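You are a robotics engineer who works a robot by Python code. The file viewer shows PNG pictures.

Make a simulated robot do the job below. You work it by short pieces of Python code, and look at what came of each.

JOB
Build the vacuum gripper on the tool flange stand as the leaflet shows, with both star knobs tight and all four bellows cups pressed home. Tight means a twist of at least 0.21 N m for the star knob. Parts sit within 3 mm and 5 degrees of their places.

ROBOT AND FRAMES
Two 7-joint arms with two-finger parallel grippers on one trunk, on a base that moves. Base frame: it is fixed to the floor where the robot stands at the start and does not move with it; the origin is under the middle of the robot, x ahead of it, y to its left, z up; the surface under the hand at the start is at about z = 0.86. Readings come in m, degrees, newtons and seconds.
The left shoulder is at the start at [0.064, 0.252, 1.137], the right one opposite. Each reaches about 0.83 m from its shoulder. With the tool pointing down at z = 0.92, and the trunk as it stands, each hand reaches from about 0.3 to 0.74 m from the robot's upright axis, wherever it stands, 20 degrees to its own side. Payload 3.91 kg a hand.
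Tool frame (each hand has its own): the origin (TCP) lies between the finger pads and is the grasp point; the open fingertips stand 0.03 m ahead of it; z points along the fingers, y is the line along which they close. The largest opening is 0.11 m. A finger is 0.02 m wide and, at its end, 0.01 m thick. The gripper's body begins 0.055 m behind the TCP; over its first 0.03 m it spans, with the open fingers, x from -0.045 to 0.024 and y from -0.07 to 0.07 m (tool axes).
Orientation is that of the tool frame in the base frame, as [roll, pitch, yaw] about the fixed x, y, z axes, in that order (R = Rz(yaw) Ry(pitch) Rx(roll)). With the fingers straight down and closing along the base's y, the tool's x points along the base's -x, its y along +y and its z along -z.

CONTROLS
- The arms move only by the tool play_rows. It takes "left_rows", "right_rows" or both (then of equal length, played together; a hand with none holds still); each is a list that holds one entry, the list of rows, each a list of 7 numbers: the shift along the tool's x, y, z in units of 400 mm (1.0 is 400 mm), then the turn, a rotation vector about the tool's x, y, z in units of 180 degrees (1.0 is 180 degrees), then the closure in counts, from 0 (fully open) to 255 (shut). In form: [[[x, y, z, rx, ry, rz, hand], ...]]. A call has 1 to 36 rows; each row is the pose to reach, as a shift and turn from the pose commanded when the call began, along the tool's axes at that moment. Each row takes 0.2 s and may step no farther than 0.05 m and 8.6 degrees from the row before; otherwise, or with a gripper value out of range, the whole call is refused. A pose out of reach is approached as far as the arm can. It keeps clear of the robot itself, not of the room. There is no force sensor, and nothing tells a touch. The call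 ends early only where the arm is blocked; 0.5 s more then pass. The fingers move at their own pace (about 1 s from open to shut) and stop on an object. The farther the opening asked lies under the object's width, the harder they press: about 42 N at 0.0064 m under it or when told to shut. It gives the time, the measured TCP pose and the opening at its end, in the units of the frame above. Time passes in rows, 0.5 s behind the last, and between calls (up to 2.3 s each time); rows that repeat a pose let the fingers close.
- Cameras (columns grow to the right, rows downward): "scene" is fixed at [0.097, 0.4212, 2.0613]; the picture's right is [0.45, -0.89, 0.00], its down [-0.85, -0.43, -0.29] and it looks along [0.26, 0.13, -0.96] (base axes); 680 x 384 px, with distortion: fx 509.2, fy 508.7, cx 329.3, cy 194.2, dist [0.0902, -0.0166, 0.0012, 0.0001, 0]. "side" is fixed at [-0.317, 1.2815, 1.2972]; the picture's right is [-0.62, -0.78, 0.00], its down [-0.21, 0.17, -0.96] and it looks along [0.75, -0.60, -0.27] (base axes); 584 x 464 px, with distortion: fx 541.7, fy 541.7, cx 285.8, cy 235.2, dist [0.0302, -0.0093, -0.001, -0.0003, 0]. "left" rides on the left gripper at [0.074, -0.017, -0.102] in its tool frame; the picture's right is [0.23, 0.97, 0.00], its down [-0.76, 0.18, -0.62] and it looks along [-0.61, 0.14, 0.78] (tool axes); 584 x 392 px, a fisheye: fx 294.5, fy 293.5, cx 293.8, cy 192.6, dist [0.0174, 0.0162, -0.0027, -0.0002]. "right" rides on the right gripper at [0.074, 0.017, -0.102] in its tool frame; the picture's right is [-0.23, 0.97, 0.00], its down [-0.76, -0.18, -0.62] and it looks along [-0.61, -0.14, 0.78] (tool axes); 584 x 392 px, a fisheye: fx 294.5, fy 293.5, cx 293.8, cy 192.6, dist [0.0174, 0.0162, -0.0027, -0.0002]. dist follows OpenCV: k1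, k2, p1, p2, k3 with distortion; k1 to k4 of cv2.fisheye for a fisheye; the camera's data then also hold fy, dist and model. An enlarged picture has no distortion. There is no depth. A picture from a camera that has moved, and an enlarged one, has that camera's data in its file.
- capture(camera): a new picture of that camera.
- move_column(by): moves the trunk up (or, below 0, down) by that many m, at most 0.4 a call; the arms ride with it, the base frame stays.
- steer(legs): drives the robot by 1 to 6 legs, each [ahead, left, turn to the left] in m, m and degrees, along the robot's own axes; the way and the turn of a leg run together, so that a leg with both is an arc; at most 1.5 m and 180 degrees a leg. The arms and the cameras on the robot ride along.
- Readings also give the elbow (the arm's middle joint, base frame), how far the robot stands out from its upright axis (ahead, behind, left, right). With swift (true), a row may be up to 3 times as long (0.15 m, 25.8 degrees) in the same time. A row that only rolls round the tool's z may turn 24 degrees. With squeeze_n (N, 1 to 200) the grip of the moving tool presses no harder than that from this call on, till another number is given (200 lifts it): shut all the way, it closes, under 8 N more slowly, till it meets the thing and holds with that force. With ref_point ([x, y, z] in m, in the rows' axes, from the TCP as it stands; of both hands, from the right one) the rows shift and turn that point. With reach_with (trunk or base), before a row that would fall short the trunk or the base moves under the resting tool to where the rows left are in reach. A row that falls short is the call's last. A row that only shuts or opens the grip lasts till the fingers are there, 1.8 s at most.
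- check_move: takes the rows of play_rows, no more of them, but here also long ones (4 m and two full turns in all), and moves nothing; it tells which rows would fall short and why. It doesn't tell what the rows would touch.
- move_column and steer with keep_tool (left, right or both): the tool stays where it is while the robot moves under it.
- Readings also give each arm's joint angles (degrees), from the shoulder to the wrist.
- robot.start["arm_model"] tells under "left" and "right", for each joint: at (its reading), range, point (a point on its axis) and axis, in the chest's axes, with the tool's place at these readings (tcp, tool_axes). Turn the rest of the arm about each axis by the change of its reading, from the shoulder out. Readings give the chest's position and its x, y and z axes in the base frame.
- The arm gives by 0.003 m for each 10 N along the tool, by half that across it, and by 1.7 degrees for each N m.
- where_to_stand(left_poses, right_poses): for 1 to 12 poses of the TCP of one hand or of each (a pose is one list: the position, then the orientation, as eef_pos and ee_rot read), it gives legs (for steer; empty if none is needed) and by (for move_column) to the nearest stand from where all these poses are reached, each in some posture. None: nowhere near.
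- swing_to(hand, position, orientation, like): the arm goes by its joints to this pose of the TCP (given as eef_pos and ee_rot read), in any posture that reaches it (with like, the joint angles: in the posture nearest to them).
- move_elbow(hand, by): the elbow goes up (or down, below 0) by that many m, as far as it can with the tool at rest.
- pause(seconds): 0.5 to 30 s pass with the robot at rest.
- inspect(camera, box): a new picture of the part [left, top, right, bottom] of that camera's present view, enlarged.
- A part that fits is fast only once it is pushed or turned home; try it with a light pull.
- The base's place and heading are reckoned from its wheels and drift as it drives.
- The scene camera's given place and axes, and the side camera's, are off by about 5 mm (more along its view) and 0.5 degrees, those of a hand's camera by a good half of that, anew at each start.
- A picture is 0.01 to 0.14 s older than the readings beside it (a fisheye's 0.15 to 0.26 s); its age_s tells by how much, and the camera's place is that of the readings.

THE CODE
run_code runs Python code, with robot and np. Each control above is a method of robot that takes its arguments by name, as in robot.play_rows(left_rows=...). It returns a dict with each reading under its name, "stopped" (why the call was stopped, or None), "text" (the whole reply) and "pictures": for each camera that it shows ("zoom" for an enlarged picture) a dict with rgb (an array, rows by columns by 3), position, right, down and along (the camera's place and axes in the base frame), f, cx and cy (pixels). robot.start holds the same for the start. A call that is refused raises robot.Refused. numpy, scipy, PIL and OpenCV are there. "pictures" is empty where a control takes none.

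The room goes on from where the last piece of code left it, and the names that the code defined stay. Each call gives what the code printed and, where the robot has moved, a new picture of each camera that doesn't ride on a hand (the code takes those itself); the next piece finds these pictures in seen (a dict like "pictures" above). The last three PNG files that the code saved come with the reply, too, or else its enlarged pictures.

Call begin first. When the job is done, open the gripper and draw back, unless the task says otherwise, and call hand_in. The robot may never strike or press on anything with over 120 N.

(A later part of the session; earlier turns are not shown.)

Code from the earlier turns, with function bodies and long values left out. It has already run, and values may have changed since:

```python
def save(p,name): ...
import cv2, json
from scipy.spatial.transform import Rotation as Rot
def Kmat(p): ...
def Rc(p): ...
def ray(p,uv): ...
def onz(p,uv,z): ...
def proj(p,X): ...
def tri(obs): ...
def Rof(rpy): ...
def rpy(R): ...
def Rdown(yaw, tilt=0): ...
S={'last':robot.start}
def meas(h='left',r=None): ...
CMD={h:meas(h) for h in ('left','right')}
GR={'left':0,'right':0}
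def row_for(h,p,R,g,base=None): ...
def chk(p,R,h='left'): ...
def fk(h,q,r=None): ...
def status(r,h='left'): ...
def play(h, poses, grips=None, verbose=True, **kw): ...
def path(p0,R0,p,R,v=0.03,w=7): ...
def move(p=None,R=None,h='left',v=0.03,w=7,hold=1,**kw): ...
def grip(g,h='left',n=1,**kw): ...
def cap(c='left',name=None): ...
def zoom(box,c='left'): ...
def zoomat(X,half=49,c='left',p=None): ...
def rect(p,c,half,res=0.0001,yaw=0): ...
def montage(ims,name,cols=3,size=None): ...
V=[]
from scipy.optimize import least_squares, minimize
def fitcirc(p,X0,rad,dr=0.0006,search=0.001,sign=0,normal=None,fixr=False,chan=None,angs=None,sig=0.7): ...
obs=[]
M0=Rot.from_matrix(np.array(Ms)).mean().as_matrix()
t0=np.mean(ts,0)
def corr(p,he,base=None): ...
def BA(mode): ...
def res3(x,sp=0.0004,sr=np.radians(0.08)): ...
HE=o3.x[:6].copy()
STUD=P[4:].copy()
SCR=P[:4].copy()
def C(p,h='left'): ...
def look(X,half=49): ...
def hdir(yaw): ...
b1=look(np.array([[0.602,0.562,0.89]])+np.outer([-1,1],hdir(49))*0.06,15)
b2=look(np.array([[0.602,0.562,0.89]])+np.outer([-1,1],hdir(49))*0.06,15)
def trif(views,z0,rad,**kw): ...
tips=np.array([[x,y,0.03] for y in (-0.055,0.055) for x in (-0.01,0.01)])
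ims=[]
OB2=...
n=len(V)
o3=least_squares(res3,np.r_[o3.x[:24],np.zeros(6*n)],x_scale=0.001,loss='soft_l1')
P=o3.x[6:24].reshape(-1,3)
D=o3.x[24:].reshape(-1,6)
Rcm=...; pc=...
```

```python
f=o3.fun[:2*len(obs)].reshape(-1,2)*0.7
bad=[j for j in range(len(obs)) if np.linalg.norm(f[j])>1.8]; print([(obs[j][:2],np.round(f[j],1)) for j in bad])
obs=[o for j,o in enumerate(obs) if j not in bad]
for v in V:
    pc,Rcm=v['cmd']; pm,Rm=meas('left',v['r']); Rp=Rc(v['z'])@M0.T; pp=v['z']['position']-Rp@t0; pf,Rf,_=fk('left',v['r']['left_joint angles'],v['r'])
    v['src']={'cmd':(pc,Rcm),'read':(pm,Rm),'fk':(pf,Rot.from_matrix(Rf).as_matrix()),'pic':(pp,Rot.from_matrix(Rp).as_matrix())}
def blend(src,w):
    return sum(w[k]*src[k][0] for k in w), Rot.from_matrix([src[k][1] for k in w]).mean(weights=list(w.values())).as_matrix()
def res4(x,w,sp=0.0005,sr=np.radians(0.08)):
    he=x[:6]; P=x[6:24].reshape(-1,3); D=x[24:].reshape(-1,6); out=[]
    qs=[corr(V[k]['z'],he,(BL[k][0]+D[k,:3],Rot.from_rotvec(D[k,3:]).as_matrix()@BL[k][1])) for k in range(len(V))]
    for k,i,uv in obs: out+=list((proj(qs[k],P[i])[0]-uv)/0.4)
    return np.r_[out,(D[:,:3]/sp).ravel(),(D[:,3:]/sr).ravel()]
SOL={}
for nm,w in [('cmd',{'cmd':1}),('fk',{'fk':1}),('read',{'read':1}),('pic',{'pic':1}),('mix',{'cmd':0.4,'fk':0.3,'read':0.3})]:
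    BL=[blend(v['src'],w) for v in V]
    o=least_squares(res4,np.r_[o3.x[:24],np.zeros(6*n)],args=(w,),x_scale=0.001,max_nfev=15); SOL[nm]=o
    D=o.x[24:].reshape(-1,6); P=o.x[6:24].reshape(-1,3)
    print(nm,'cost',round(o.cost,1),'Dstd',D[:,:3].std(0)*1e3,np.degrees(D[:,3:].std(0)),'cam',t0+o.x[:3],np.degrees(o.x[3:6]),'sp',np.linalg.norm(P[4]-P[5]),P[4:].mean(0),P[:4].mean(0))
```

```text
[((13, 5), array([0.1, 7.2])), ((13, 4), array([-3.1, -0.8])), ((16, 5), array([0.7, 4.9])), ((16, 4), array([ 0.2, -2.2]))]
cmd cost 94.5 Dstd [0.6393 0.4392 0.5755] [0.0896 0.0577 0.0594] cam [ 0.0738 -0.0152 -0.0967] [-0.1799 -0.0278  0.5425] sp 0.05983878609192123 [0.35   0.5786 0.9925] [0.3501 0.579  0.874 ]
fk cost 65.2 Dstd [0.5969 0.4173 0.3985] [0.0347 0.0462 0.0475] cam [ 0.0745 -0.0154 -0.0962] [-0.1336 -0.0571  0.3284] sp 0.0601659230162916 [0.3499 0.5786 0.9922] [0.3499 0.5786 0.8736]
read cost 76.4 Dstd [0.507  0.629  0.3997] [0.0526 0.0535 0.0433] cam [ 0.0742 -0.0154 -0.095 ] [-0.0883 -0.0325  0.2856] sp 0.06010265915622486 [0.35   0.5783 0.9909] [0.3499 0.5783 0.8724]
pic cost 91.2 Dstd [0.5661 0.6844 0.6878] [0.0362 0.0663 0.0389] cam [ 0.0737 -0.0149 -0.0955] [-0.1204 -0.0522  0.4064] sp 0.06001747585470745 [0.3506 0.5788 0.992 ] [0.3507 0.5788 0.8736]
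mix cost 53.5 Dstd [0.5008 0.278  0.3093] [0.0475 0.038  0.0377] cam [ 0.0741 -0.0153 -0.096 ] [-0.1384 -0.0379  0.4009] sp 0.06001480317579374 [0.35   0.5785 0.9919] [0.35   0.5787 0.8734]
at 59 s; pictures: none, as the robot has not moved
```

```python
W={'cmd':0.4,'fk':0.3,'read':0.3}
o=SOL['mix']; HE_old=HE.copy(); HE=o.x[:6].copy(); P=o.x[6:24].reshape(-1,3); D=o.x[24:].reshape(-1,6); STUD=P[4:].copy(); SCR=P[:4].copy(); SC=STUD.mean(0)[:2]
print(STUD,np.degrees(np.arctan2(*(STUD[0]-STUD[1])[1::-1])),np.degrees(np.arctan2(*(SCR[1]+SCR[3]-SCR[0]-SCR[2])[1::-1])))
BL=[blend(v['src'],W) for v in V]
QV=[corr(V[k]['z'],HE,(BL[k][0]+D[k,:3],Rot.from_rotvec(D[k,3:]).as_matrix()@BL[k][1])) for k in range(n)]
def est(h='left',w=None):
    r=S['last']; pf,Rf,_=fk(h,r[h+'_joint angles'],r)
    return blend({'cmd':CMD[h],'read':meas(h,r),'fk':(pf,Rot.from_matrix(Rf).as_matrix())},w or W)
def C(p,h='left',w=None):
    b=est(h,w); q=corr(p,HE,b); q['tcp']=b; return q
for k,uvs in [(6,[(298,152),(109,345),(486,345)]),(8,[(305,137),(116,320),(493,330)]),(7,[(262,230),(115,350),(420,360)]),(10,[(340,256),(181,400),(490,385)]),(1,[(290,247),(146,385),(435,385)])]:
    print(k,[[round(float(np.linalg.norm(onz(QV[k],uv,zz)[:2]-SC))*1e3,1) for uv in uvs] for zz in (0.942,0.944,0.946)])
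b1n=corr(b1,HE,(np.array([0.6003,0.5602,0.9808]),Rdown(49))); b2n=corr(b2,HE,(np.array([0.57,0.5244,0.9602]),Rdown(49)))
for a,b,rad in [((327,234),(321,239),0.0051),((269,469),(264,467),0.0051),((295,361),(290,362),0.013)]:
    print(trif([(b1n,a),(b2n,b)],0.89,rad))
for zz in (0.888,0.89,0.892): print(zz,[np.linalg.norm(onz(p,a,zz)-onz(p,b,zz)) for p,a,b in [(b1n,(327,234),(269,469)),(b2n,(321,239),(264,467))]])
move([0.35,0.578,1.08],Rdown(90))
pc,Rcm=est(); ims=[]
for s in (0,2):
    X=pc+tips[s:s+2]@Rcm.T; z=look(X,35); im=z['rgb'].copy()
    for uv in proj(z,np.vstack([X,pc+(tips[s:s+2]-[0,0,0.03])@Rcm.T])): cv2.circle(im,tuple(int(round(a)) for a in uv),3,(255,0,0),1)
    ims.append(im)
montage(ims,'m.png',2)
```

```text
[[0.3404 0.607  0.9919]
 [0.3595 0.5501 0.992 ]] 108.54349595132118 108.49441545079713
6 [[42.9, 42.8, 43.4], [42.8, 42.5, 43.0], [42.7, 42.3, 42.6]]
8 [[42.7, 42.9, 43.5], [42.4, 42.7, 43.0], [42.1, 42.4, 42.6]]
7 [[42.1, 43.1, 42.2], [43.4, 42.6, 42.2], [44.6, 42.3, 42.3]]
10 [[42.4, 43.1, 44.1], [43.0, 43.6, 43.1], [43.6, 44.1, 42.3]]
1 [[42.2, 43.0, 42.7], [42.7, 42.6, 42.5], [43.2, 42.3, 42.3]]
((array([0.5836, 0.5452, 0.8889]), [0.0005, 0.0005]), np.float64(0.004957673135045678))
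((array([0.6232, 0.5901, 0.8893]), [0.0005, 0.0005]), np.float64(0.004888915955618769))
((array([0.6035, 0.5678, 0.8893]), [0.0005, 0.0005]), np.float64(0.012890884404027567))
0.888 [np.float64(0.06063726497809855), np.float64(0.060525332619656085)]
0.89 [np.float64(0.05999502187302808), np.float64(0.05980577648120334)]
0.892 [np.float64(0.059352778767957845), np.float64(0.05908622034275061)]
t=59.9 pos [0.3499 0.5769 1.0783] err(mm) [-0.1 -1.1 -1.7] rot err [ 0.   0.1 -0.3] gap 0.1098 q [54.8, 108.2, -21.0, 101.2, 107.3, -94.9, 94.1] stopped: None
at 60 s; pictures: scene, side, m.png
```

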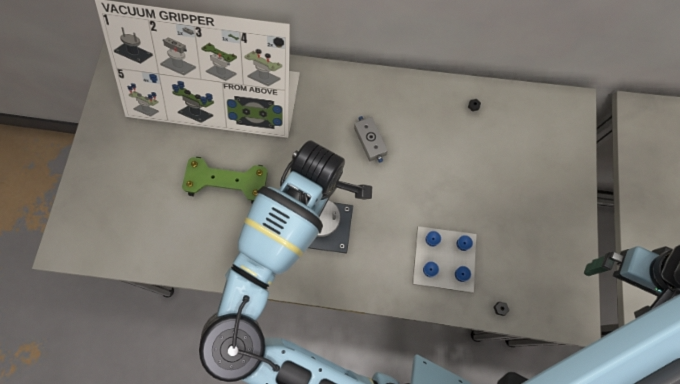

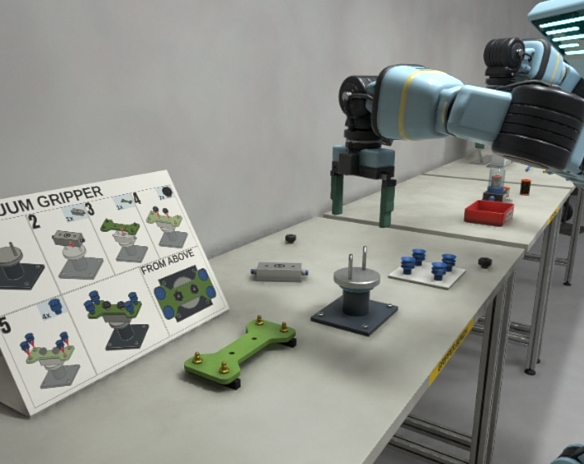

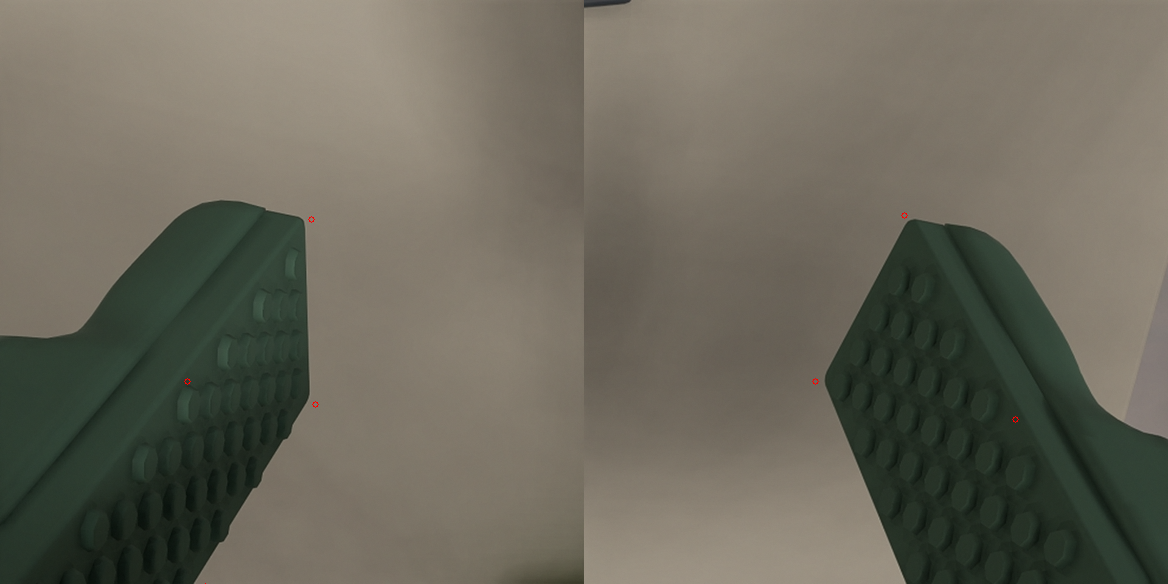

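```python
for zz in (0.858,0.86,0.862): print(zz,onz(b2n,(225,51),zz),onz(b2n,(462,101),zz))
print(onz(b2n,(213,117),0.8895),onz(b2n,(475,172),0.8895))
BC=np.array([0.6035,0.5678,0.8895]); BY=48.6
move([BC[0],BC[1],1.06],Rdown(BY))
move([BC[0],BC[1],0.935],Rdown(BY),hold=3)
b3=look(BC+np.outer([-1,1],hdir(BY))*0.055,15); save(b3,'b3.png')
hs=[fitcirc(b3,BC+s*0.03*hdir(BY),0.0049,search=0.002) for s in (-1,1)]; print(hs, np.linalg.norm(hs[0][0]-hs[1][0]),(hs[0][0]+hs[1][0])/2,b3['tcp'][0])
```

```text
0.858 [0.5893 0.5147 0.858 ] [0.5526 0.5462 0.858 ]
0.86 [0.5887 0.5141 0.86  ] [0.5524 0.5453 0.86  ]
0.862 [0.5882 0.5136 0.862 ] [0.5522 0.5444 0.862 ]
[0.5884 0.5146 0.8895] [0.5529 0.5455 0.8895]
t=62.6 pos [0.6054 0.5673 1.0592] err(mm) [ 1.9 -0.5 -0.8] rot err [-0.36  0.05  0.1 ] gap 0.1098 q [-39.9, 142.2, 37.0, 25.8, 131.9, -91.6, 28.6] stopped: None
t=64.2 pos [0.6035 0.57   0.9348] err(mm) [ 0.   2.2 -0.2] rot err [-0.29  0.12  0.3 ] gap 0.1098 q [-48.4, 137.5, 38.2, 36.7, 131.1, -76.3, 32.7] stopped: None
[(array([0.5827, 0.5435, 0.8895]), np.float64(0.005153235153459145), np.float64(6.747908380630989)), (array([0.6224, 0.5884, 0.8895]), np.float64(0.004899732349537036), np.float64(5.376012568051185))] 0.05985078898712388 [0.6026 0.5659 0.8895] [0.6032 0.5683 0.9346]
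at 64 s; pictures: scene, side, b3.png
```

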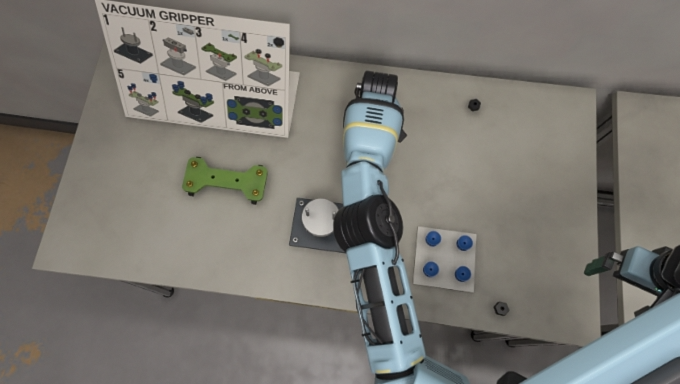

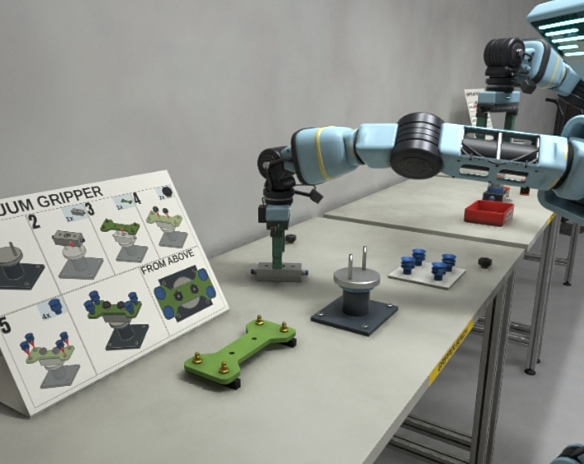

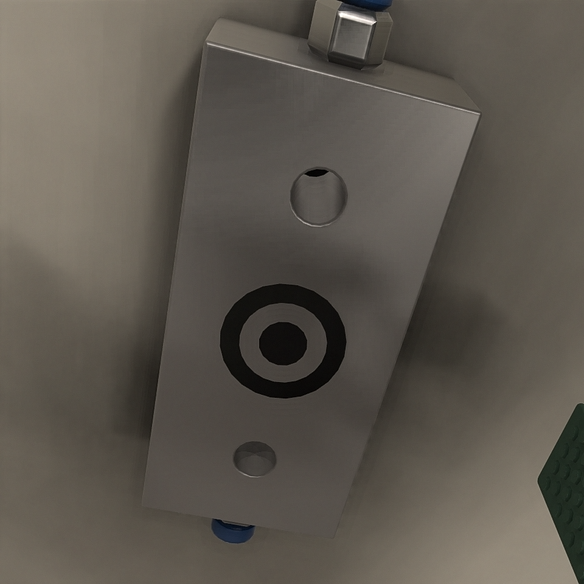

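```python
d=(hs[0][0]+hs[1][0])/2-b3['tcp'][0]; pt=CMD['left'][0]+[d[0],d[1],0]; pt[2]=0.898
move(pt,Rdown(48.5),v=0.012,hold=2)
grip(130,n=2); grip(255,n=3,squeeze_n=40)
b4=look(BC+np.outer([-1,1],hdir(BY))*0.055,15)
move(pt+[0,0,0.05],v=0.012,hold=2)
pc,Rcm=est(); b5=look(pc+np.array([[0.055,0,0.008],[-0.055,0,0.008]])@Rcm.T,15)
montage([b4['rgb'],b5['rgb']],'m.png',2)
```

```text
t=65.5 pos [0.6025 0.5652 0.8985] err(mm) [-0.4 -0.2  0.5] rot err [-0.15  0.13 -0.1 ] gap 0.1098 q [-52.4, 137.5, 39.0, 37.1, 131.4, -72.5, 32.6] stopped: None
t=66.7 pos [0.6041 0.5663 0.8978] err(mm) [ 1.2  0.9 -0.2] rot err [-0.22  0.06 -0.1 ] gap 0.0542 q [-52.5, 137.6, 39.1, 36.7, 131.5, -72.7, 32.3] stopped: None
t=67.7 pos [0.604  0.5664 0.8979] err(mm) [ 1.1  1.  -0.1] rot err [-0.07  0.07 -0.1 ] gap 0.0474 q [-52.5, 137.6, 39.0, 36.8, 131.5, -72.6, 32.4] stopped: None
t=69.2 pos [0.6031 0.5671 0.9478] err(mm) [ 0.2  1.7 -0.2] rot err [-0.15  0.13 -0.1 ] gap 0.0474 q [-46.4, 137.0, 38.5, 38.3, 129.9, -77.3, 33.3] stopped: None
at 69 s; pictures: scene, side, m.png
```

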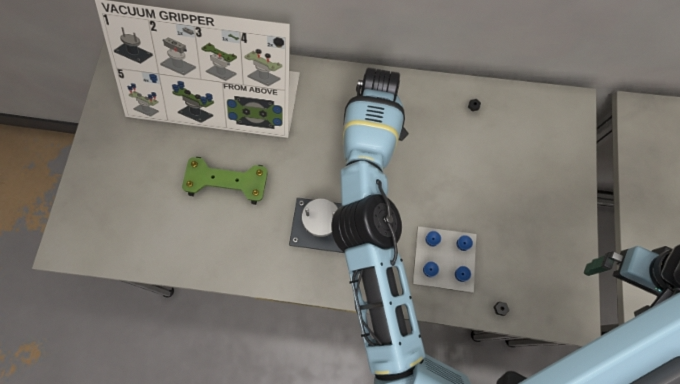

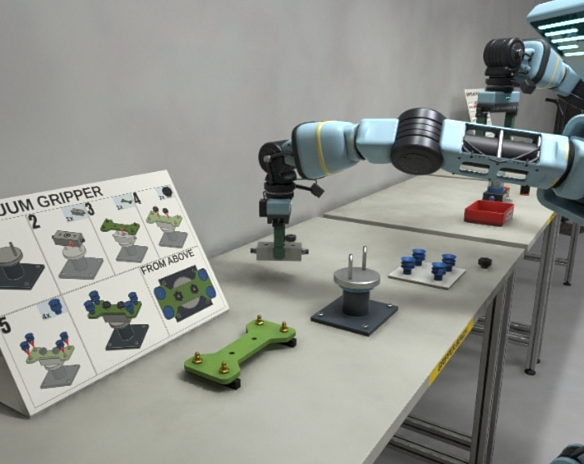

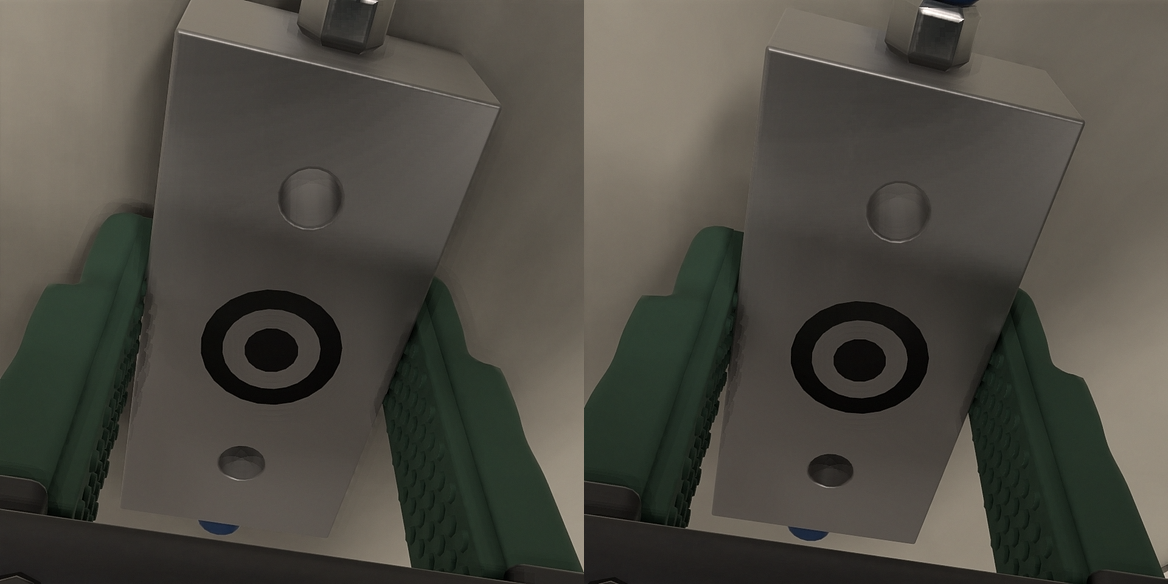

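```python
def T(p): return corr(p,HE,(np.zeros(3),np.eye(3)))
def Traw(p):
    q=dict(p); q['position']=t0+HE[:3]; q['right'],q['down'],q['along']=(Rot.from_rotvec(HE[3:]).as_matrix()@M0).T; return q
tb=Traw(b5)
for zz in (0.007,0.0085,0.01):
    a=fitcirc(tb,onz(tb,(314,212),zz),0.0049);b=fitcirc(tb,onz(tb,(246,470),zz),0.0049);c=fitcirc(tb,onz(tb,(275,359),zz),0.0128)
    print(zz,a[0]*1e3,b[0]*1e3,c[0]*1e3,a[1],b[1],np.linalg.norm(a[0]-b[0]),[np.round(onz(tb,uv,zz)*1e3,1) for uv in [(184,48),(501,122),(332,543),(128,515)]])
SY=108.52
move([0.60,0.566,1.07],v=0.02)
move([SC[0],SC[1],1.07],Rdown(SY),v=0.025,w=5)
move([SC[0],SC[1],1.038],v=0.01,hold=4)
p=C(cap()); save(p,'l.png')
s1=C(zoomat(np.vstack([SCR[[0,2]],STUD]),15,p=p)); save(s1,'s1.png')
```

```text
0.007 [30.3204 -0.4895  7.    ] [-28.5698  -0.1819   7.    ] [ 0.6607 -0.2649  7.    ] 0.004886997555127662 0.004798512748695535 0.058890990389751235 [array([ 49.6, -23.7,   7. ]), array([49.9, 22.8,  7. ]), array([-47.7,  23.7,   7. ]), array([-48.2, -23.3,   7. ])]
0.0085 [29.9059 -0.233   8.5   ] [-30.0655   0.038    8.5   ] [-0.4088 -0.0478  8.5   ] 0.005139799841352878 0.004866059019485297 0.059971980199488344 [array([ 49.2, -23.8,   8.5]), array([49.5, 23.3,  8.5]), array([-49.4,  24.3,   8.5]), array([-50. , -23.4,   8.5])]
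0.01 [29.2736 -0.0138 10.    ] [-31.5607   0.2576  10.    ] [-1.4806  0.1707 10.    ] 0.00521176406892255 0.004937110814832347 0.06083490610629738 [array([ 48.8, -23.9,  10. ]), array([49.2, 23.9, 10. ]), array([-51.2,  24.9,  10. ]), array([-51.8, -23.5,  10. ])]
t=71.0 pos [0.6016 0.5656 1.0705] err(mm) [ 1.6 -0.4  0.5] rot err [-0.22  0.06 -0.1 ] gap 0.0474 q [-38.0, 141.0, 39.3, 28.4, 128.8, -92.3, 29.8] stopped: None
t=74.3 pos [0.3508 0.5806 1.0701] err(mm) [0.8 2.1 0.1] rot err [-0.25  0.13 -0.12] gap 0.0474 q [55.9, 108.0, -22.7, 101.1, 107.2, -94.3, 112.3] stopped: None
t=76.0 pos [0.3488 0.5801 1.0381] err(mm) [-1.2  1.6  0.1] rot err [-0.16  0.16 -0.12] gap 0.0474 q [57.1, 108.1, -28.9, 103.1, 106.0, -89.0, 112.4] stopped: None
at 76 s; pictures: scene, side, l.png, s1.png
```

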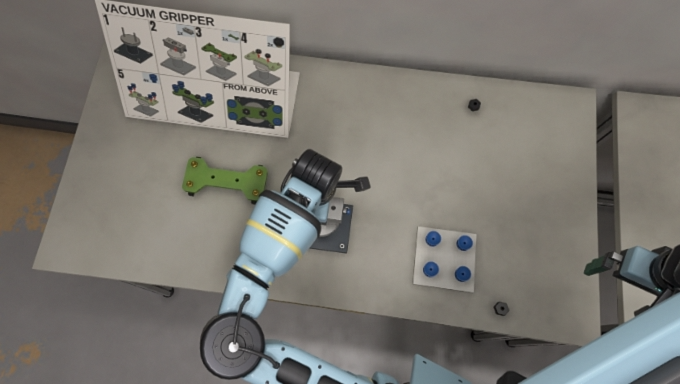

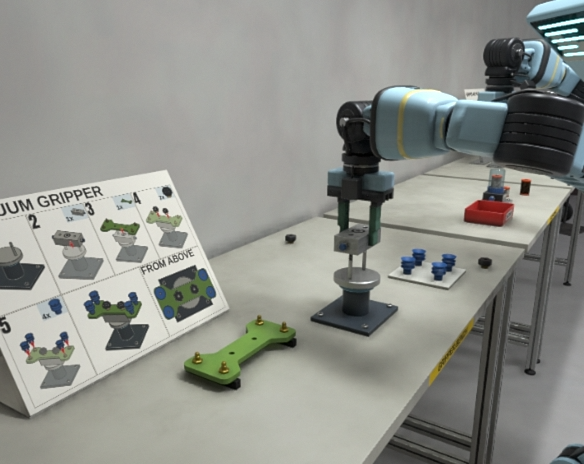

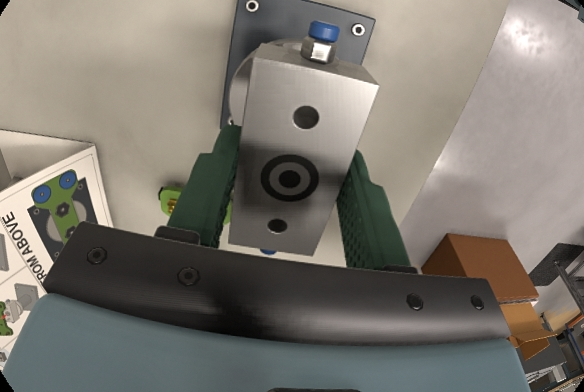

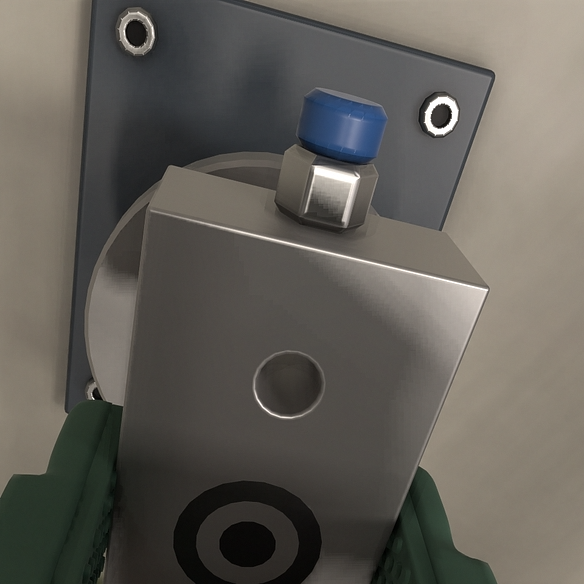

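```python
def screwoff(p,ids=(0,2)):
    ds=[]
    for i in ids:
        c,r_,s=fitcirc(p,SCR[i],0.0031,0.0003,0.003,sign=1); ds.append(c-SCR[i])
    return np.array(ds)
ds=screwoff(s1); print(ds*1e3, 'true tcp - SC',(s1['tcp'][0]-ds.mean(0)-[*SC,0])*1e3)
z=robot.inspect(camera='side',box=[315,215,400,300])
```

```text
[[-0.312  -0.1939  0.    ]
 [-0.3773 -0.0735  0.    ]] true tcp - SC [  -0.0446    0.9971 1038.3086]
at 76 s; pictures: 139_zoom.png
```

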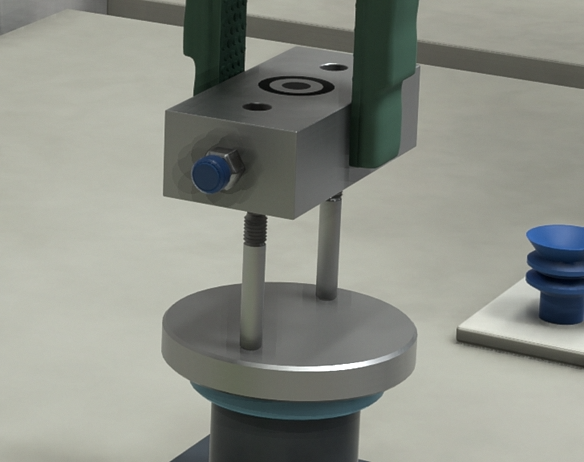

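```python
def standoff():
    p=C(cap()); s=C(zoomat(np.vstack([SCR[[0,2]],STUD]),15,p=p)); ds=screwoff(s); e=s['tcp'][0]-ds.mean(0)-[*SC,0]; print('screw offs',np.round(ds[:,:2]*1e3,2).tolist(),'tcp-SC',np.round(e*1e3,2)); return e,s
move([SC[0],SC[1]-0.001,1.032],v=0.004,hold=3)
e,s=standoff()
pt=CMD['left'][0]-[e[0],e[1],0]; pt[2]=1.023
move(pt,v=0.002,hold=2)
e,s=standoff(); save(s,'s1.png')
```

```text
t=77.1 pos [0.3497 0.5763 1.0334] err(mm) [-0.3 -1.2  1.4] rot err [-0.25  0.13 -0.22] gap 0.0474 q [57.0, 108.0, -29.6, 103.7, 105.8, -88.2, 112.8] stopped: None
screw offs [[-0.25, -0.45], [-0.33, -0.33]] tcp-SC [   0.2    -0.98 1032.75]
t=78.6 pos [0.3489 0.5788 1.0221] err(mm) [-0.9  0.3 -0.9] rot err [-0.25  0.13 -0.12] gap 0.0474 q [57.1, 107.9, -31.4, 103.9, 105.4, -86.5, 112.6] stopped: None
screw offs [[-0.45, -0.24], [-0.44, -0.08]] tcp-SC [   0.06    0.26 1022.65]
at 79 s; pictures: scene, side, s1.png
```

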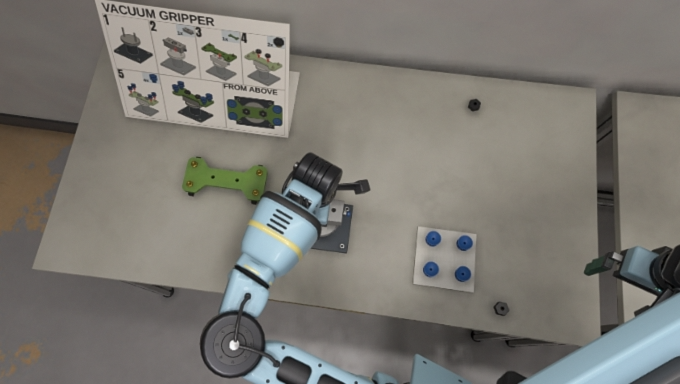

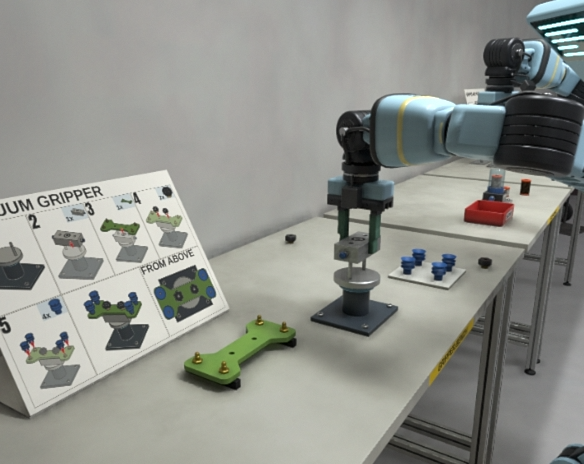

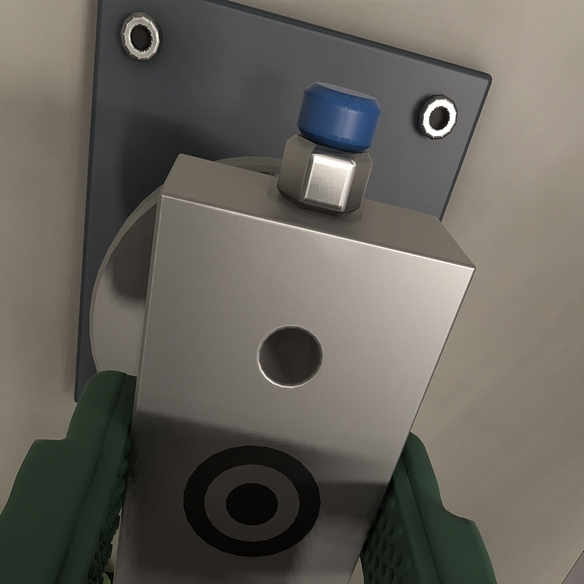

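```python
for zz in (1.008,0.993,0.9835,0.980):
    pt=CMD['left'][0].copy(); pt[2]=zz
    r=move(pt,v=0.004,hold=1)
    if est(w={'fk':.5,'read':.5})[0][2]-zz>0.003: print('resist'); break
e,s=standoff()
z=robot.inspect(camera='side',box=[315,225,400,310])['pictures']['zoom']
montage([s['rgb'],z['rgb']],'m.png',2)
```

```text
t=79.7 pos [0.3501 0.5787 1.0087] err(mm) [0.3 0.2 0.7] rot err [-0.16  0.16 -0.12] gap 0.0474 q [56.9, 107.9, -33.7, 104.7, 104.7, -84.1, 112.9] stopped: None
t=80.9 pos [0.3499 0.5787 0.9918] err(mm) [ 0.1  0.2 -1.2] rot err [-0.25  0.13 -0.22] gap 0.0474 q [56.6, 107.6, -35.7, 105.2, 103.9, -81.7, 113.0] stopped: None
t=81.7 pos [0.3506 0.5786 0.9839] err(mm) [0.8 0.1 0.4] rot err [-0.25  0.13 -0.22] gap 0.0474 q [56.2, 107.1, -36.6, 105.1, 103.2, -80.5, 113.1] stopped: None
t=82.2 pos [0.3505 0.5785 0.9834] err(mm) [0.7 0.  3.4] rot err [-0.25 -0.19 -0.02] gap 0.0474 q [56.2, 107.1, -36.8, 105.2, 103.1, -80.1, 113.1] stopped: None
screw offs [[0.1, -1.03], [-0.45, -1.04]] tcp-SC [  0.43   0.81 981.68]
at 82 s; pictures: scene, side, m.png
```

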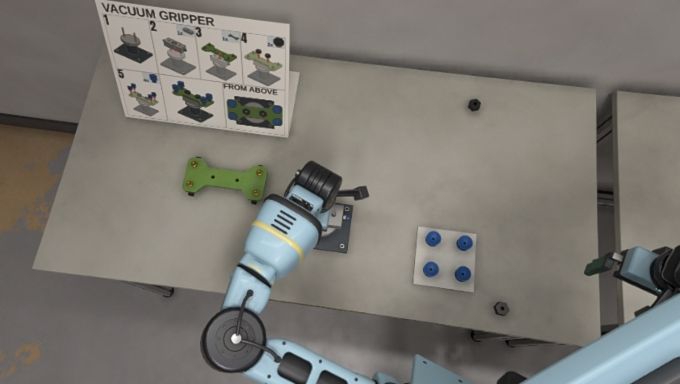

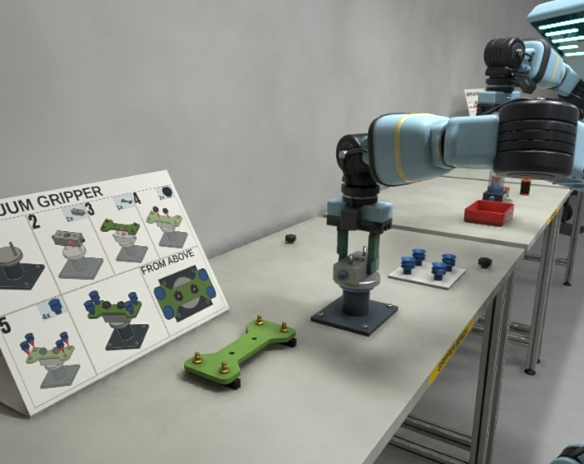

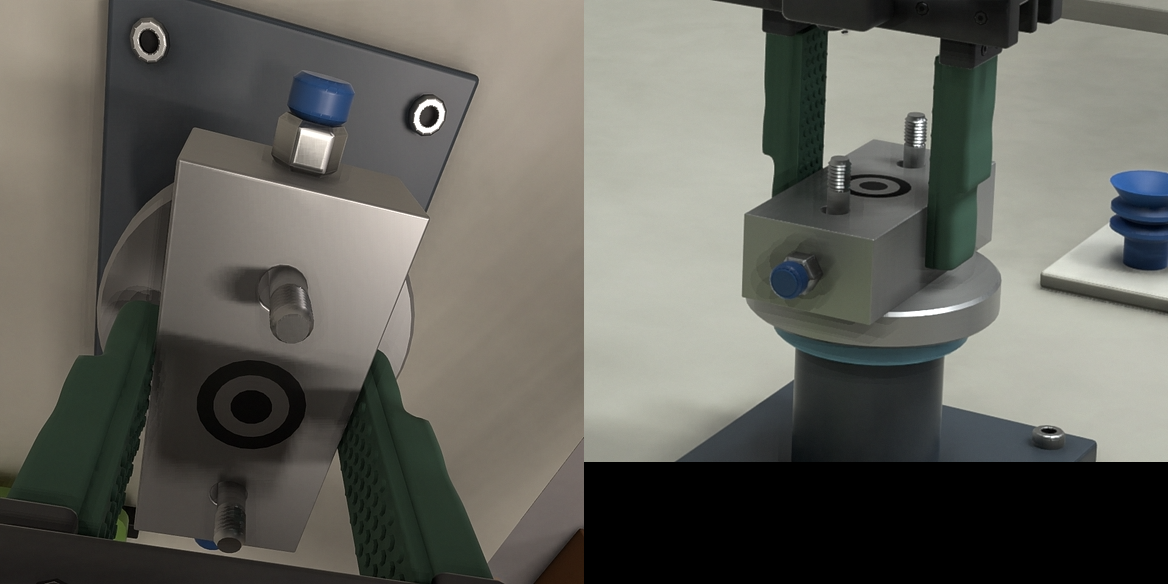

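```python
pt=CMD['left'][0].copy(); pt[2]=0.9825; move(pt)
grip(60,n=1)
move([SC[0],SC[1],1.12],v=0.02)
def resync(r):
    S['last']=r
    for h in ('left','right'):
        CMD[h]=est(h,{'fk':.5,'read':.5})
r=robot.move_column(by=-0.08); print(r['text']); resync(r); print(CMD)
for p in ([0.345,0.835,0.895],[0.345,0.835,1.05],[0.35,0.578,1.05]): print(chk(p,Rdown(109)))
```

```text
t=82.7 pos [0.3495 0.5784 0.9826] err(mm) [-0.3 -0.1  0.1] rot err [-0.25  0.13 -0.22] gap 0.0474 q [56.3, 107.3, -36.8, 105.4, 103.2, -80.2, 113.1] stopped: None
t=83.5 pos [0.3495 0.5784 0.9827] err(mm) [-0.3 -0.1  0.2] rot err [-0.25  0.13 -0.22] gap 0.0844 q [56.2, 107.3, -36.8, 105.3, 103.2, -80.2, 113.1] stopped: None
t=85.4 pos [0.3505 0.5787 1.1199] err(mm) [ 0.5  0.2 -0.1] rot err [-0.16  0.16 -0.22] gap 0.0844 q [49.6, 110.1, -11.2, 97.1, 110.4, -99.8, 111.3] stopped: None
time: 86.9
left_eef_pos: [0.3499, 0.5781, 1.0419]
left_ee_rot: [-179.6, -0.2, -71.5]
left_finger_gap: 0.0844
left_joint angles: [59.9, 113.7, -18.2, 99.7, 112.7, -96.6, 110.2]
left_elbow: [0.0455, 0.5575, 1.1836]
right_eef_pos: [0.4302, 0.0218, 1.0887]
right_ee_rot: [179.9, 0.3, 180.0]
right_finger_gap: 0.1101
right_joint angles: [135.2, 5.2, -66.0, 89.4, -76.5, 114.5, -90.2]
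right_elbow: [0.401, -0.2575, 1.144]
trunk travel left (down, up): [-0.32, 0.194]
robot x, y, heading: [0.0005, -0.0008, -0.1]
stands out: [0.488, 0.312, 0.645, 0.322]
chest position: [0.0598, 0.0001, 1.0693]
chest axes: [[0.8437, 0.0001, -0.5368], [0.0, 1.0, 0.0001], [0.5368, -0.0001, 0.8437]]
{'left': (array([0.3498, 0.5785, 1.0417]), array([[ 0.3167, -0.9485,  0.0069],
       [-0.9485, -0.3167, -0.0009],
       [ 0.003 , -0.0062, -1.    ]])), 'right': (array([0.43  , 0.0219, 1.0887]), array([[-1.    , -0.0003,  0.0042],
       [-0.0003,  1.    ,  0.0023],
       [-0.0042,  0.0023, -1.    ]]))}
every row is in reach
left hand would fall short: row 1 (row 1: the arm is stretched; short by 0.03 m and 0.0 degrees; no clear posture reaches the last pose from here; it does with the base 0.071 m ahead and 0.071 to the left; it does with the tool turned by [28.0, 10.0, 0.0] degrees about the base axes; with reach_with the robot looks for a place from which the rows are in reach)
every row is in reach
at 87 s; pictures: scene, side
```

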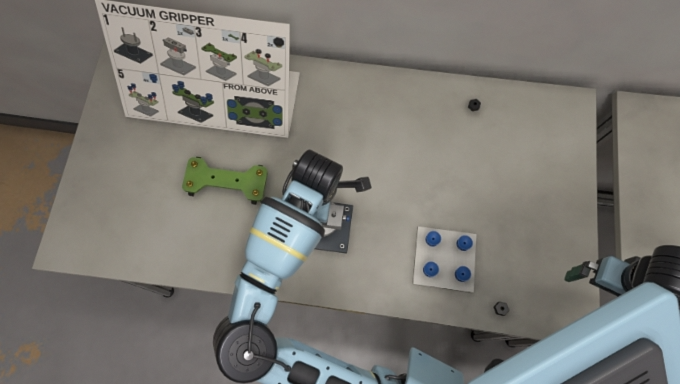

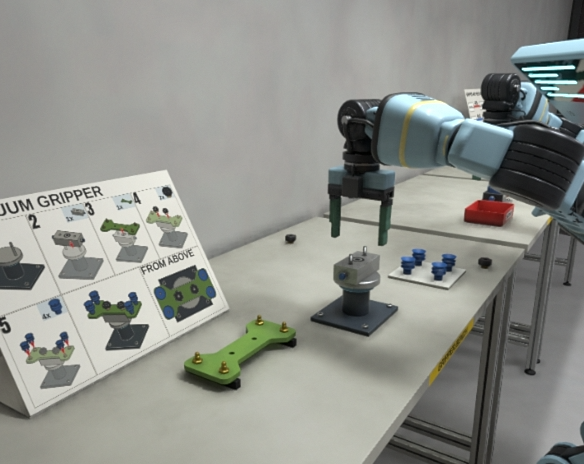

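```python
def chkpath(pts,h='left'):
    rows=[row_for(h,p,R,GR[h]) for p,R in pts]
    return robot.check_move(**{h+'_rows':[rows]})['text']
R=Rdown(109)
print(chkpath([([0.35,0.578,1.06],R),([0.34,0.76,1.06],R),([0.34,0.79,0.99],R),([0.345,0.835,0.96],R),([0.345,0.835,0.895],R)]))
move([0.35,0.578,1.06],R); move([0.34,0.76,1.06],R); r=move([0.34,0.79,0.98],R,hold=3)
p=C(cap()); save(p,'l.png')
```

```text
left hand would fall short: row 4 (row 4: the arm is stretched; short by 0.006 m and 0.0 degrees; another posture of the arm reaches the last pose; with reach_with the robot looks for a place from which the rows are in reach)
t=87.6 pos [0.3501 0.5792 1.0581] err(mm) [ 0.1  1.2 -1.9] rot err [-0.29  0.22 -0.  ] gap 0.0844 q [57.4, 114.4, -14.2, 97.6, 114.0, -99.1, 110.1] stopped: None
t=89.6 pos [0.3384 0.7599 1.0583] err(mm) [-1.6 -0.1 -1.7] rot err [0.09 0.35 0.  ] gap 0.0844 q [29.5, 111.7, 0.3, 51.6, 108.8, -101.4, 72.9] stopped: None
t=90.8 pos [0.3384 0.7918 0.9758] err(mm) [-1.6  1.8 -4.2] rot err [0.09 0.35 0.  ] gap 0.0844 q [22.1, 105.3, 1.5, 48.1, 107.0, -93.6, 69.1] stopped: None
at 91 s; pictures: scene, side, l.png
```

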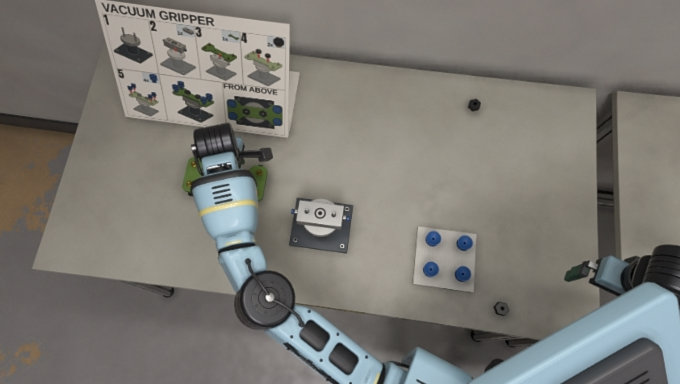

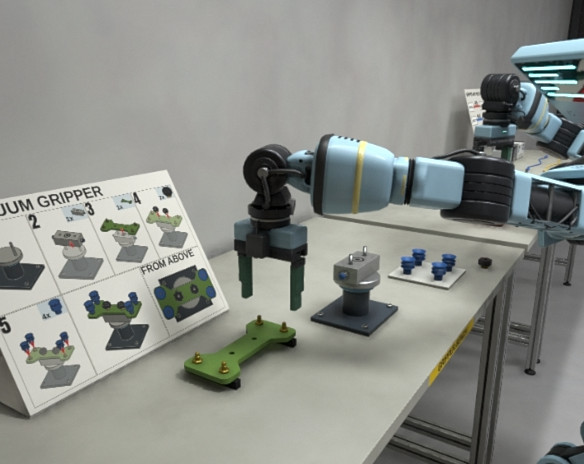

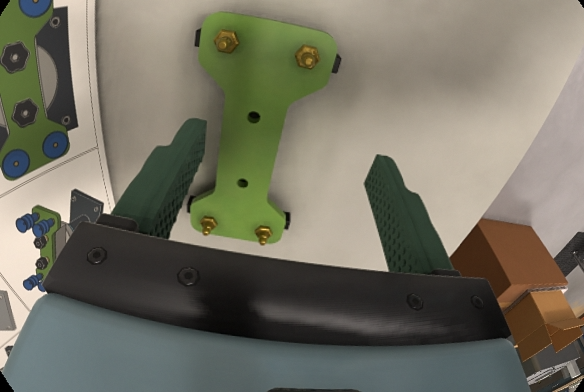

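```python
def nudge(dp,dr,h='left'):
    p,R=CMD[h]; CMD[h]=(p+np.array(dp)*1e-3,Rot.from_rotvec(np.radians(dr)).as_matrix()@R)
def errs(h='left'):
    p,R=est(h,{'fk':.5,'read':.5}); pc,Rcm=CMD[h]; return np.round((p-pc)*1e3,1),np.round(np.degrees(Rot.from_matrix(R@Rcm.T).as_rotvec()),2)
print(errs())
nudge([-1,1,-2.7],[0,0.3,0])
p1=C(cap()); q1=C(zoom([190,5,345,250])); save(q1,'q1.png')
print(onz(p1,(254,117),0.88),onz(p1,(243,183),0.88))
```

```text
(array([-1.8,  1.4, -3.6]), array([ 0.06,  0.39, -0.05]))
[0.3555 0.8131 0.88  ] [0.3362 0.8704 0.88  ]
at 91 s; pictures: q1.png
```

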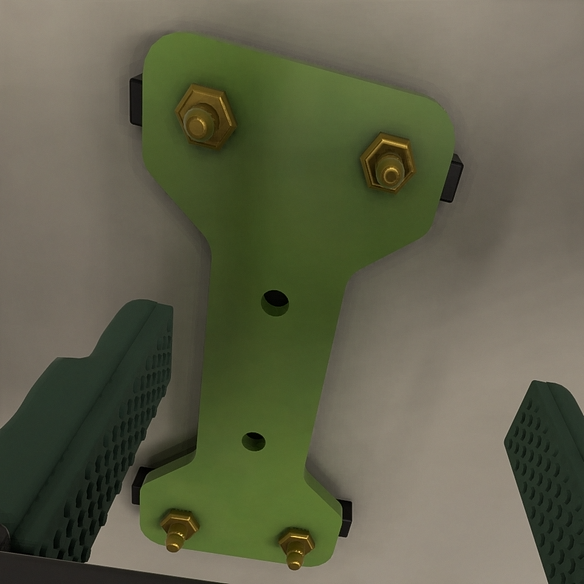

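```python
for zz in (0.878,0.88,0.882):
    a=fitcirc(q1,onz(q1,(275,303),zz),0.0049);b=fitcirc(q1,onz(q1,(254,441),zz),0.0049)
    print(zz,a,b,np.linalg.norm(a[0]-b[0]),np.degrees(np.arctan2(*(b[0]-a[0])[1::-1])))
zz=0.881
print([onz(q1,uv,zz) for uv in [(211,262),(347,285),(197,450),(306,470)]])
PC=(a[0]+b[0])/2
for zz in (0.95,0.93,0.91,0.897): print(zz,chk([PC[0],PC[1],zz],R))
print(S['last']['left_elbow'])
```

```text
0.878 (array([0.3553, 0.8145, 0.878 ]), np.float64(0.004773396685876774), np.float64(7.151018218821564)) (array([0.3358, 0.8724, 0.878 ]), np.float64(0.00476569129030816), np.float64(8.495736886670525)) 0.06106540627270912 108.59231985377674
0.88 (array([0.3555, 0.8136, 0.88  ]), np.float64(0.004725799033082562), np.float64(7.150983419920873)) (array([0.3362, 0.8709, 0.88  ]), np.float64(0.004718501972414634), np.float64(8.495716658395773)) 0.0604386611487729 108.58721989368885
0.882 (array([0.3558, 0.8127, 0.882 ]), np.float64(0.004675084360012122), np.float64(7.150715421705673)) (array([0.3367, 0.8694, 0.882 ]), np.float64(0.0046673913701938815), np.float64(8.495723723442232)) 0.05981291073673634 108.59508133986911
[array([0.3794, 0.8113, 0.881 ]), array([0.338 , 0.7949, 0.881 ]), array([0.3539, 0.8859, 0.881 ]), array([0.3113, 0.8722, 0.881 ])]
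0.95 left hand would fall short: row 1 (row 1: the arm is stretched; short by 0.012 m and 0.0 degrees; no clear posture reaches the last pose from here; it does with the base 0.071 m ahead and 0.071 to the left; it does with the tool turned by [10.0, -28.0, 0.0] degrees about the base axes; with reach_with the robot looks for a place from which the rows are in reach)
0.93 left hand would fall short: row 1 (row 1: the arm is stretched; short by 0.012 m and 0.0 degrees; no clear posture reaches the last pose from here; it does with the base 0.071 m ahead and 0.071 to the left; it does with the tool turned by [10.0, -28.0, 0.0] degrees about the base axes; with reach_with the robot looks for a place from which the rows are in reach)
0.91 left hand would fall short: row 1 (row 1: the arm is stretched; short by 0.011 m and 0.0 degrees; no clear posture reaches the last pose from here; it does with the base 0.071 m ahead and 0.071 to the left; it does with the tool turned by [10.0, -28.0, 0.0] degrees about the base axes; with reach_with the robot looks for a place from which the rows are in reach)
0.897 left hand would fall short: row 1 (row 1: the arm is stretched; short by 0.009 m and 0.0 degrees; no clear posture reaches the last pose from here; it does with the base 0.071 m ahead and 0.071 to the left; it does with the tool turned by [10.0, -28.0, 0.0] degrees about the base axes; with reach_with the robot looks for a place from which the rows are in reach)
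[0.123, 0.5719, 1.1392]
at 91 s; pictures: scene, side
```

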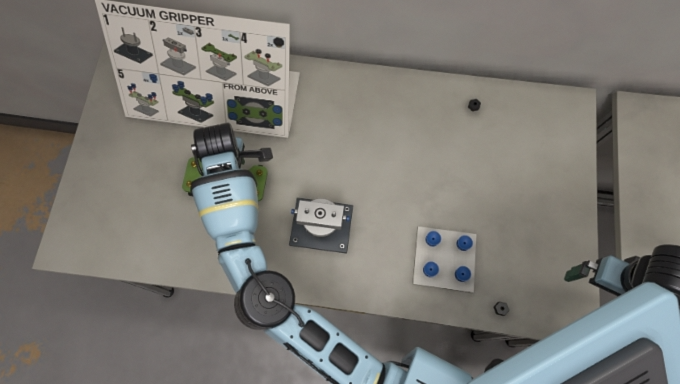

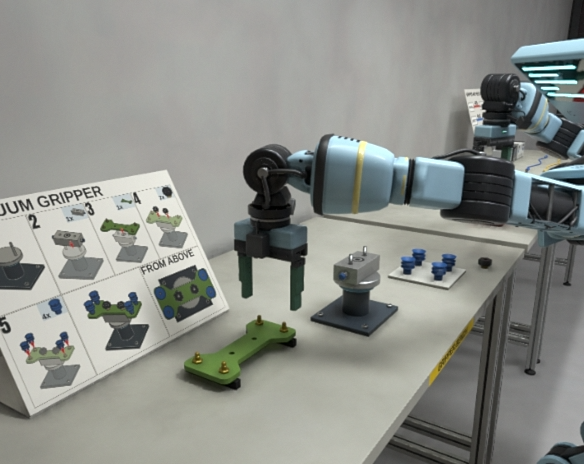

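```python
PY=108.6; RP=Rdown(PY,-10); PC=np.array([0.3462,0.8413,0.8815])
# fingertip end's middle to lie at the plate's underside
tip=np.array([PC[0],PC[1],0.8735])+hdir(PY)*0.0007
pg=tip-RP[:,2]*0.03
print(pg,chkpath([(pg+[0,0,0.06],RP),(pg+[0,0,0.03],RP),(pg,RP)]))
move(pg+[0,-0.02,0.06],RP,v=0.02)
r=move(pg+[0,0,0.03],RP,v=0.02,hold=3); print(errs(), r['left_elbow'])
q2=look(PC+np.outer([-1,1],hdir(PY))*0.035,25); save(q2,'q2.png')
def holes(q,c,yaw,rad=0.0047,search=0.003):
    # two holes 60 mm apart in a level plane: returns centre (with z) and azimuth
    a=fitcirc(q,c-hdir(yaw)*0.03,rad,0.0004,search);b=fitcirc(q,c+hdir(yaw)*0.03,rad,0.0004,search)
    k=0.06/np.linalg.norm(a[0]-b[0]); o=q['position']; A=o+(a[0]-o)*k; B=o+(b[0]-o)*k
    a=fitcirc(q,A,rad,0.0004,0.0004);b=fitcirc(q,B,rad,0.0004,0.0004)
    k=0.06/np.linalg.norm(a[0]-b[0]); A=o+(a[0]-o)*k; B=o+(b[0]-o)*k
    return (A+B)/2,np.degrees(np.arctan2(*(B-A)[1::-1])),a[1],b[1]
hp=holes(q2,PC,PY); print(hp,q2['tcp'][0])
```

```text
[0.3476 0.837  0.903 ] every row is in reach
t=91.9 pos [0.3468 0.8166 0.9639] err(mm) [-0.8 -0.4  0.9] rot err [-0.32 -0.   -0.18] gap 0.0844 q [12.9, 107.4, 3.3, 46.9, 104.4, -86.0, 69.1] stopped: None
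t=92.9 pos [0.3479 0.8357 0.9349] err(mm) [ 0.3 -1.3  1.9] rot err [-0.32 -0.   -0.18] gap 0.0844 q [-2.1, 107.7, 9.8, 38.6, 110.6, -81.8, 63.8] stopped: None
(array([ 0.1, -1.4,  1.9]), array([-0.36,  0.03, -0.17])) [0.1628, 0.5684, 1.1284]
(array([0.346 , 0.8415, 0.8811]), np.float64(108.59623942321545), np.float64(0.004733979791652443), np.float64(0.0047404634358473976)) [0.3477 0.8362 0.9342]
at 93 s; pictures: scene, side, q2.png
```

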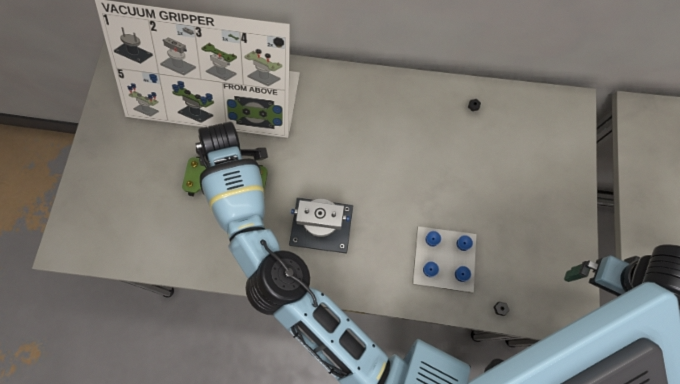

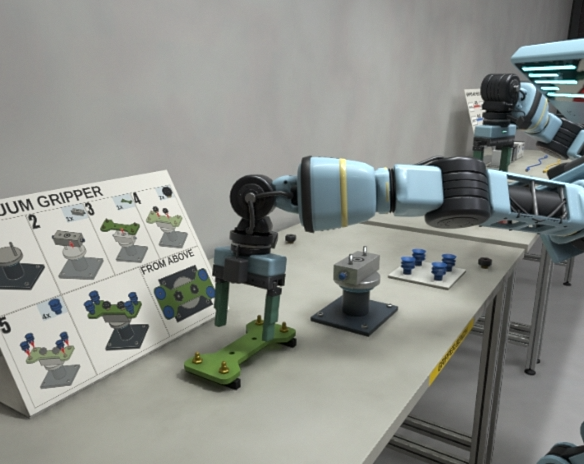

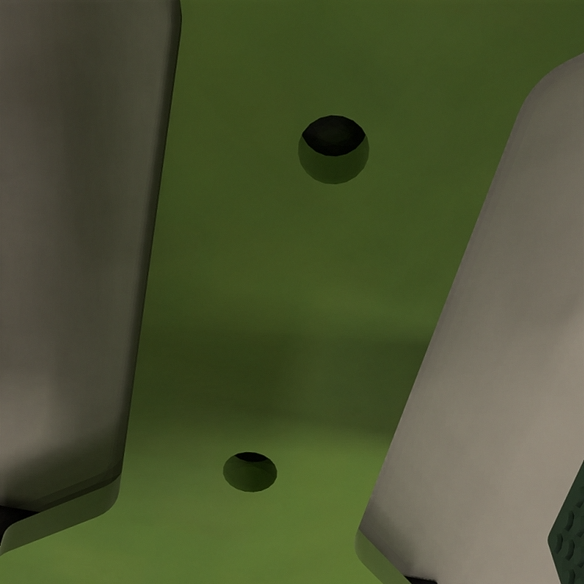

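```python
Xt=onz(q2,(331,183),0.8811)
for t in (0.007,0.008,0.009,0.01): print(t,(onz(q2,(335,156),0.8811-t)-Xt)@hdir(PY))
pt=pg+[-0.0003,0.0008,-0.0015]
move(pt+[0,0,0.004],v=0.008,hold=1)
r=move(pt,v=0.004,hold=2); print(errs())
q3=look(PC+np.outer([-1,1],hdir(PY))*0.035,25); hp=holes(q3,PC,PY); pc,Rcm=q3['tcp']; print(hp,'tip mid rel. hole centre mm',(pc+Rcm[:,2]*0.03-hp[0])*1e3)
```

```text
0.007 -0.0004372707929585636
0.008 4.9194060650066326e-05
0.009 0.0005356589142586786
0.01 0.0010221237678672032
t=94.0 pos [0.3475 0.8361 0.9067] err(mm) [ 0.2 -1.7  1.2] rot err [-0.32 -0.   -0.08] gap 0.0844 q [-5.1, 106.2, 10.6, 39.9, 111.0, -78.7, 64.7] stopped: None
t=94.7 pos [0.3467 0.8376 0.9031] err(mm) [-0.6 -0.2  1.6] rot err [-0.32 -0.   -0.08] gap 0.0844 q [-5.7, 106.0, 10.7, 40.0, 111.2, -78.2, 64.8] stopped: None
(array([-0.6, -0.8,  1.5]), array([-0.34,  0.04, -0.08]))
(array([0.3457, 0.8416, 0.8813]), np.float64(108.63195740582073), np.float64(0.00473312946027646), np.float64(0.00474392751398181)) tip mid rel. hole centre mm [-0.4161  0.529  -8.399 ]
at 95 s; pictures: scene, side, 185_zoom.png
```

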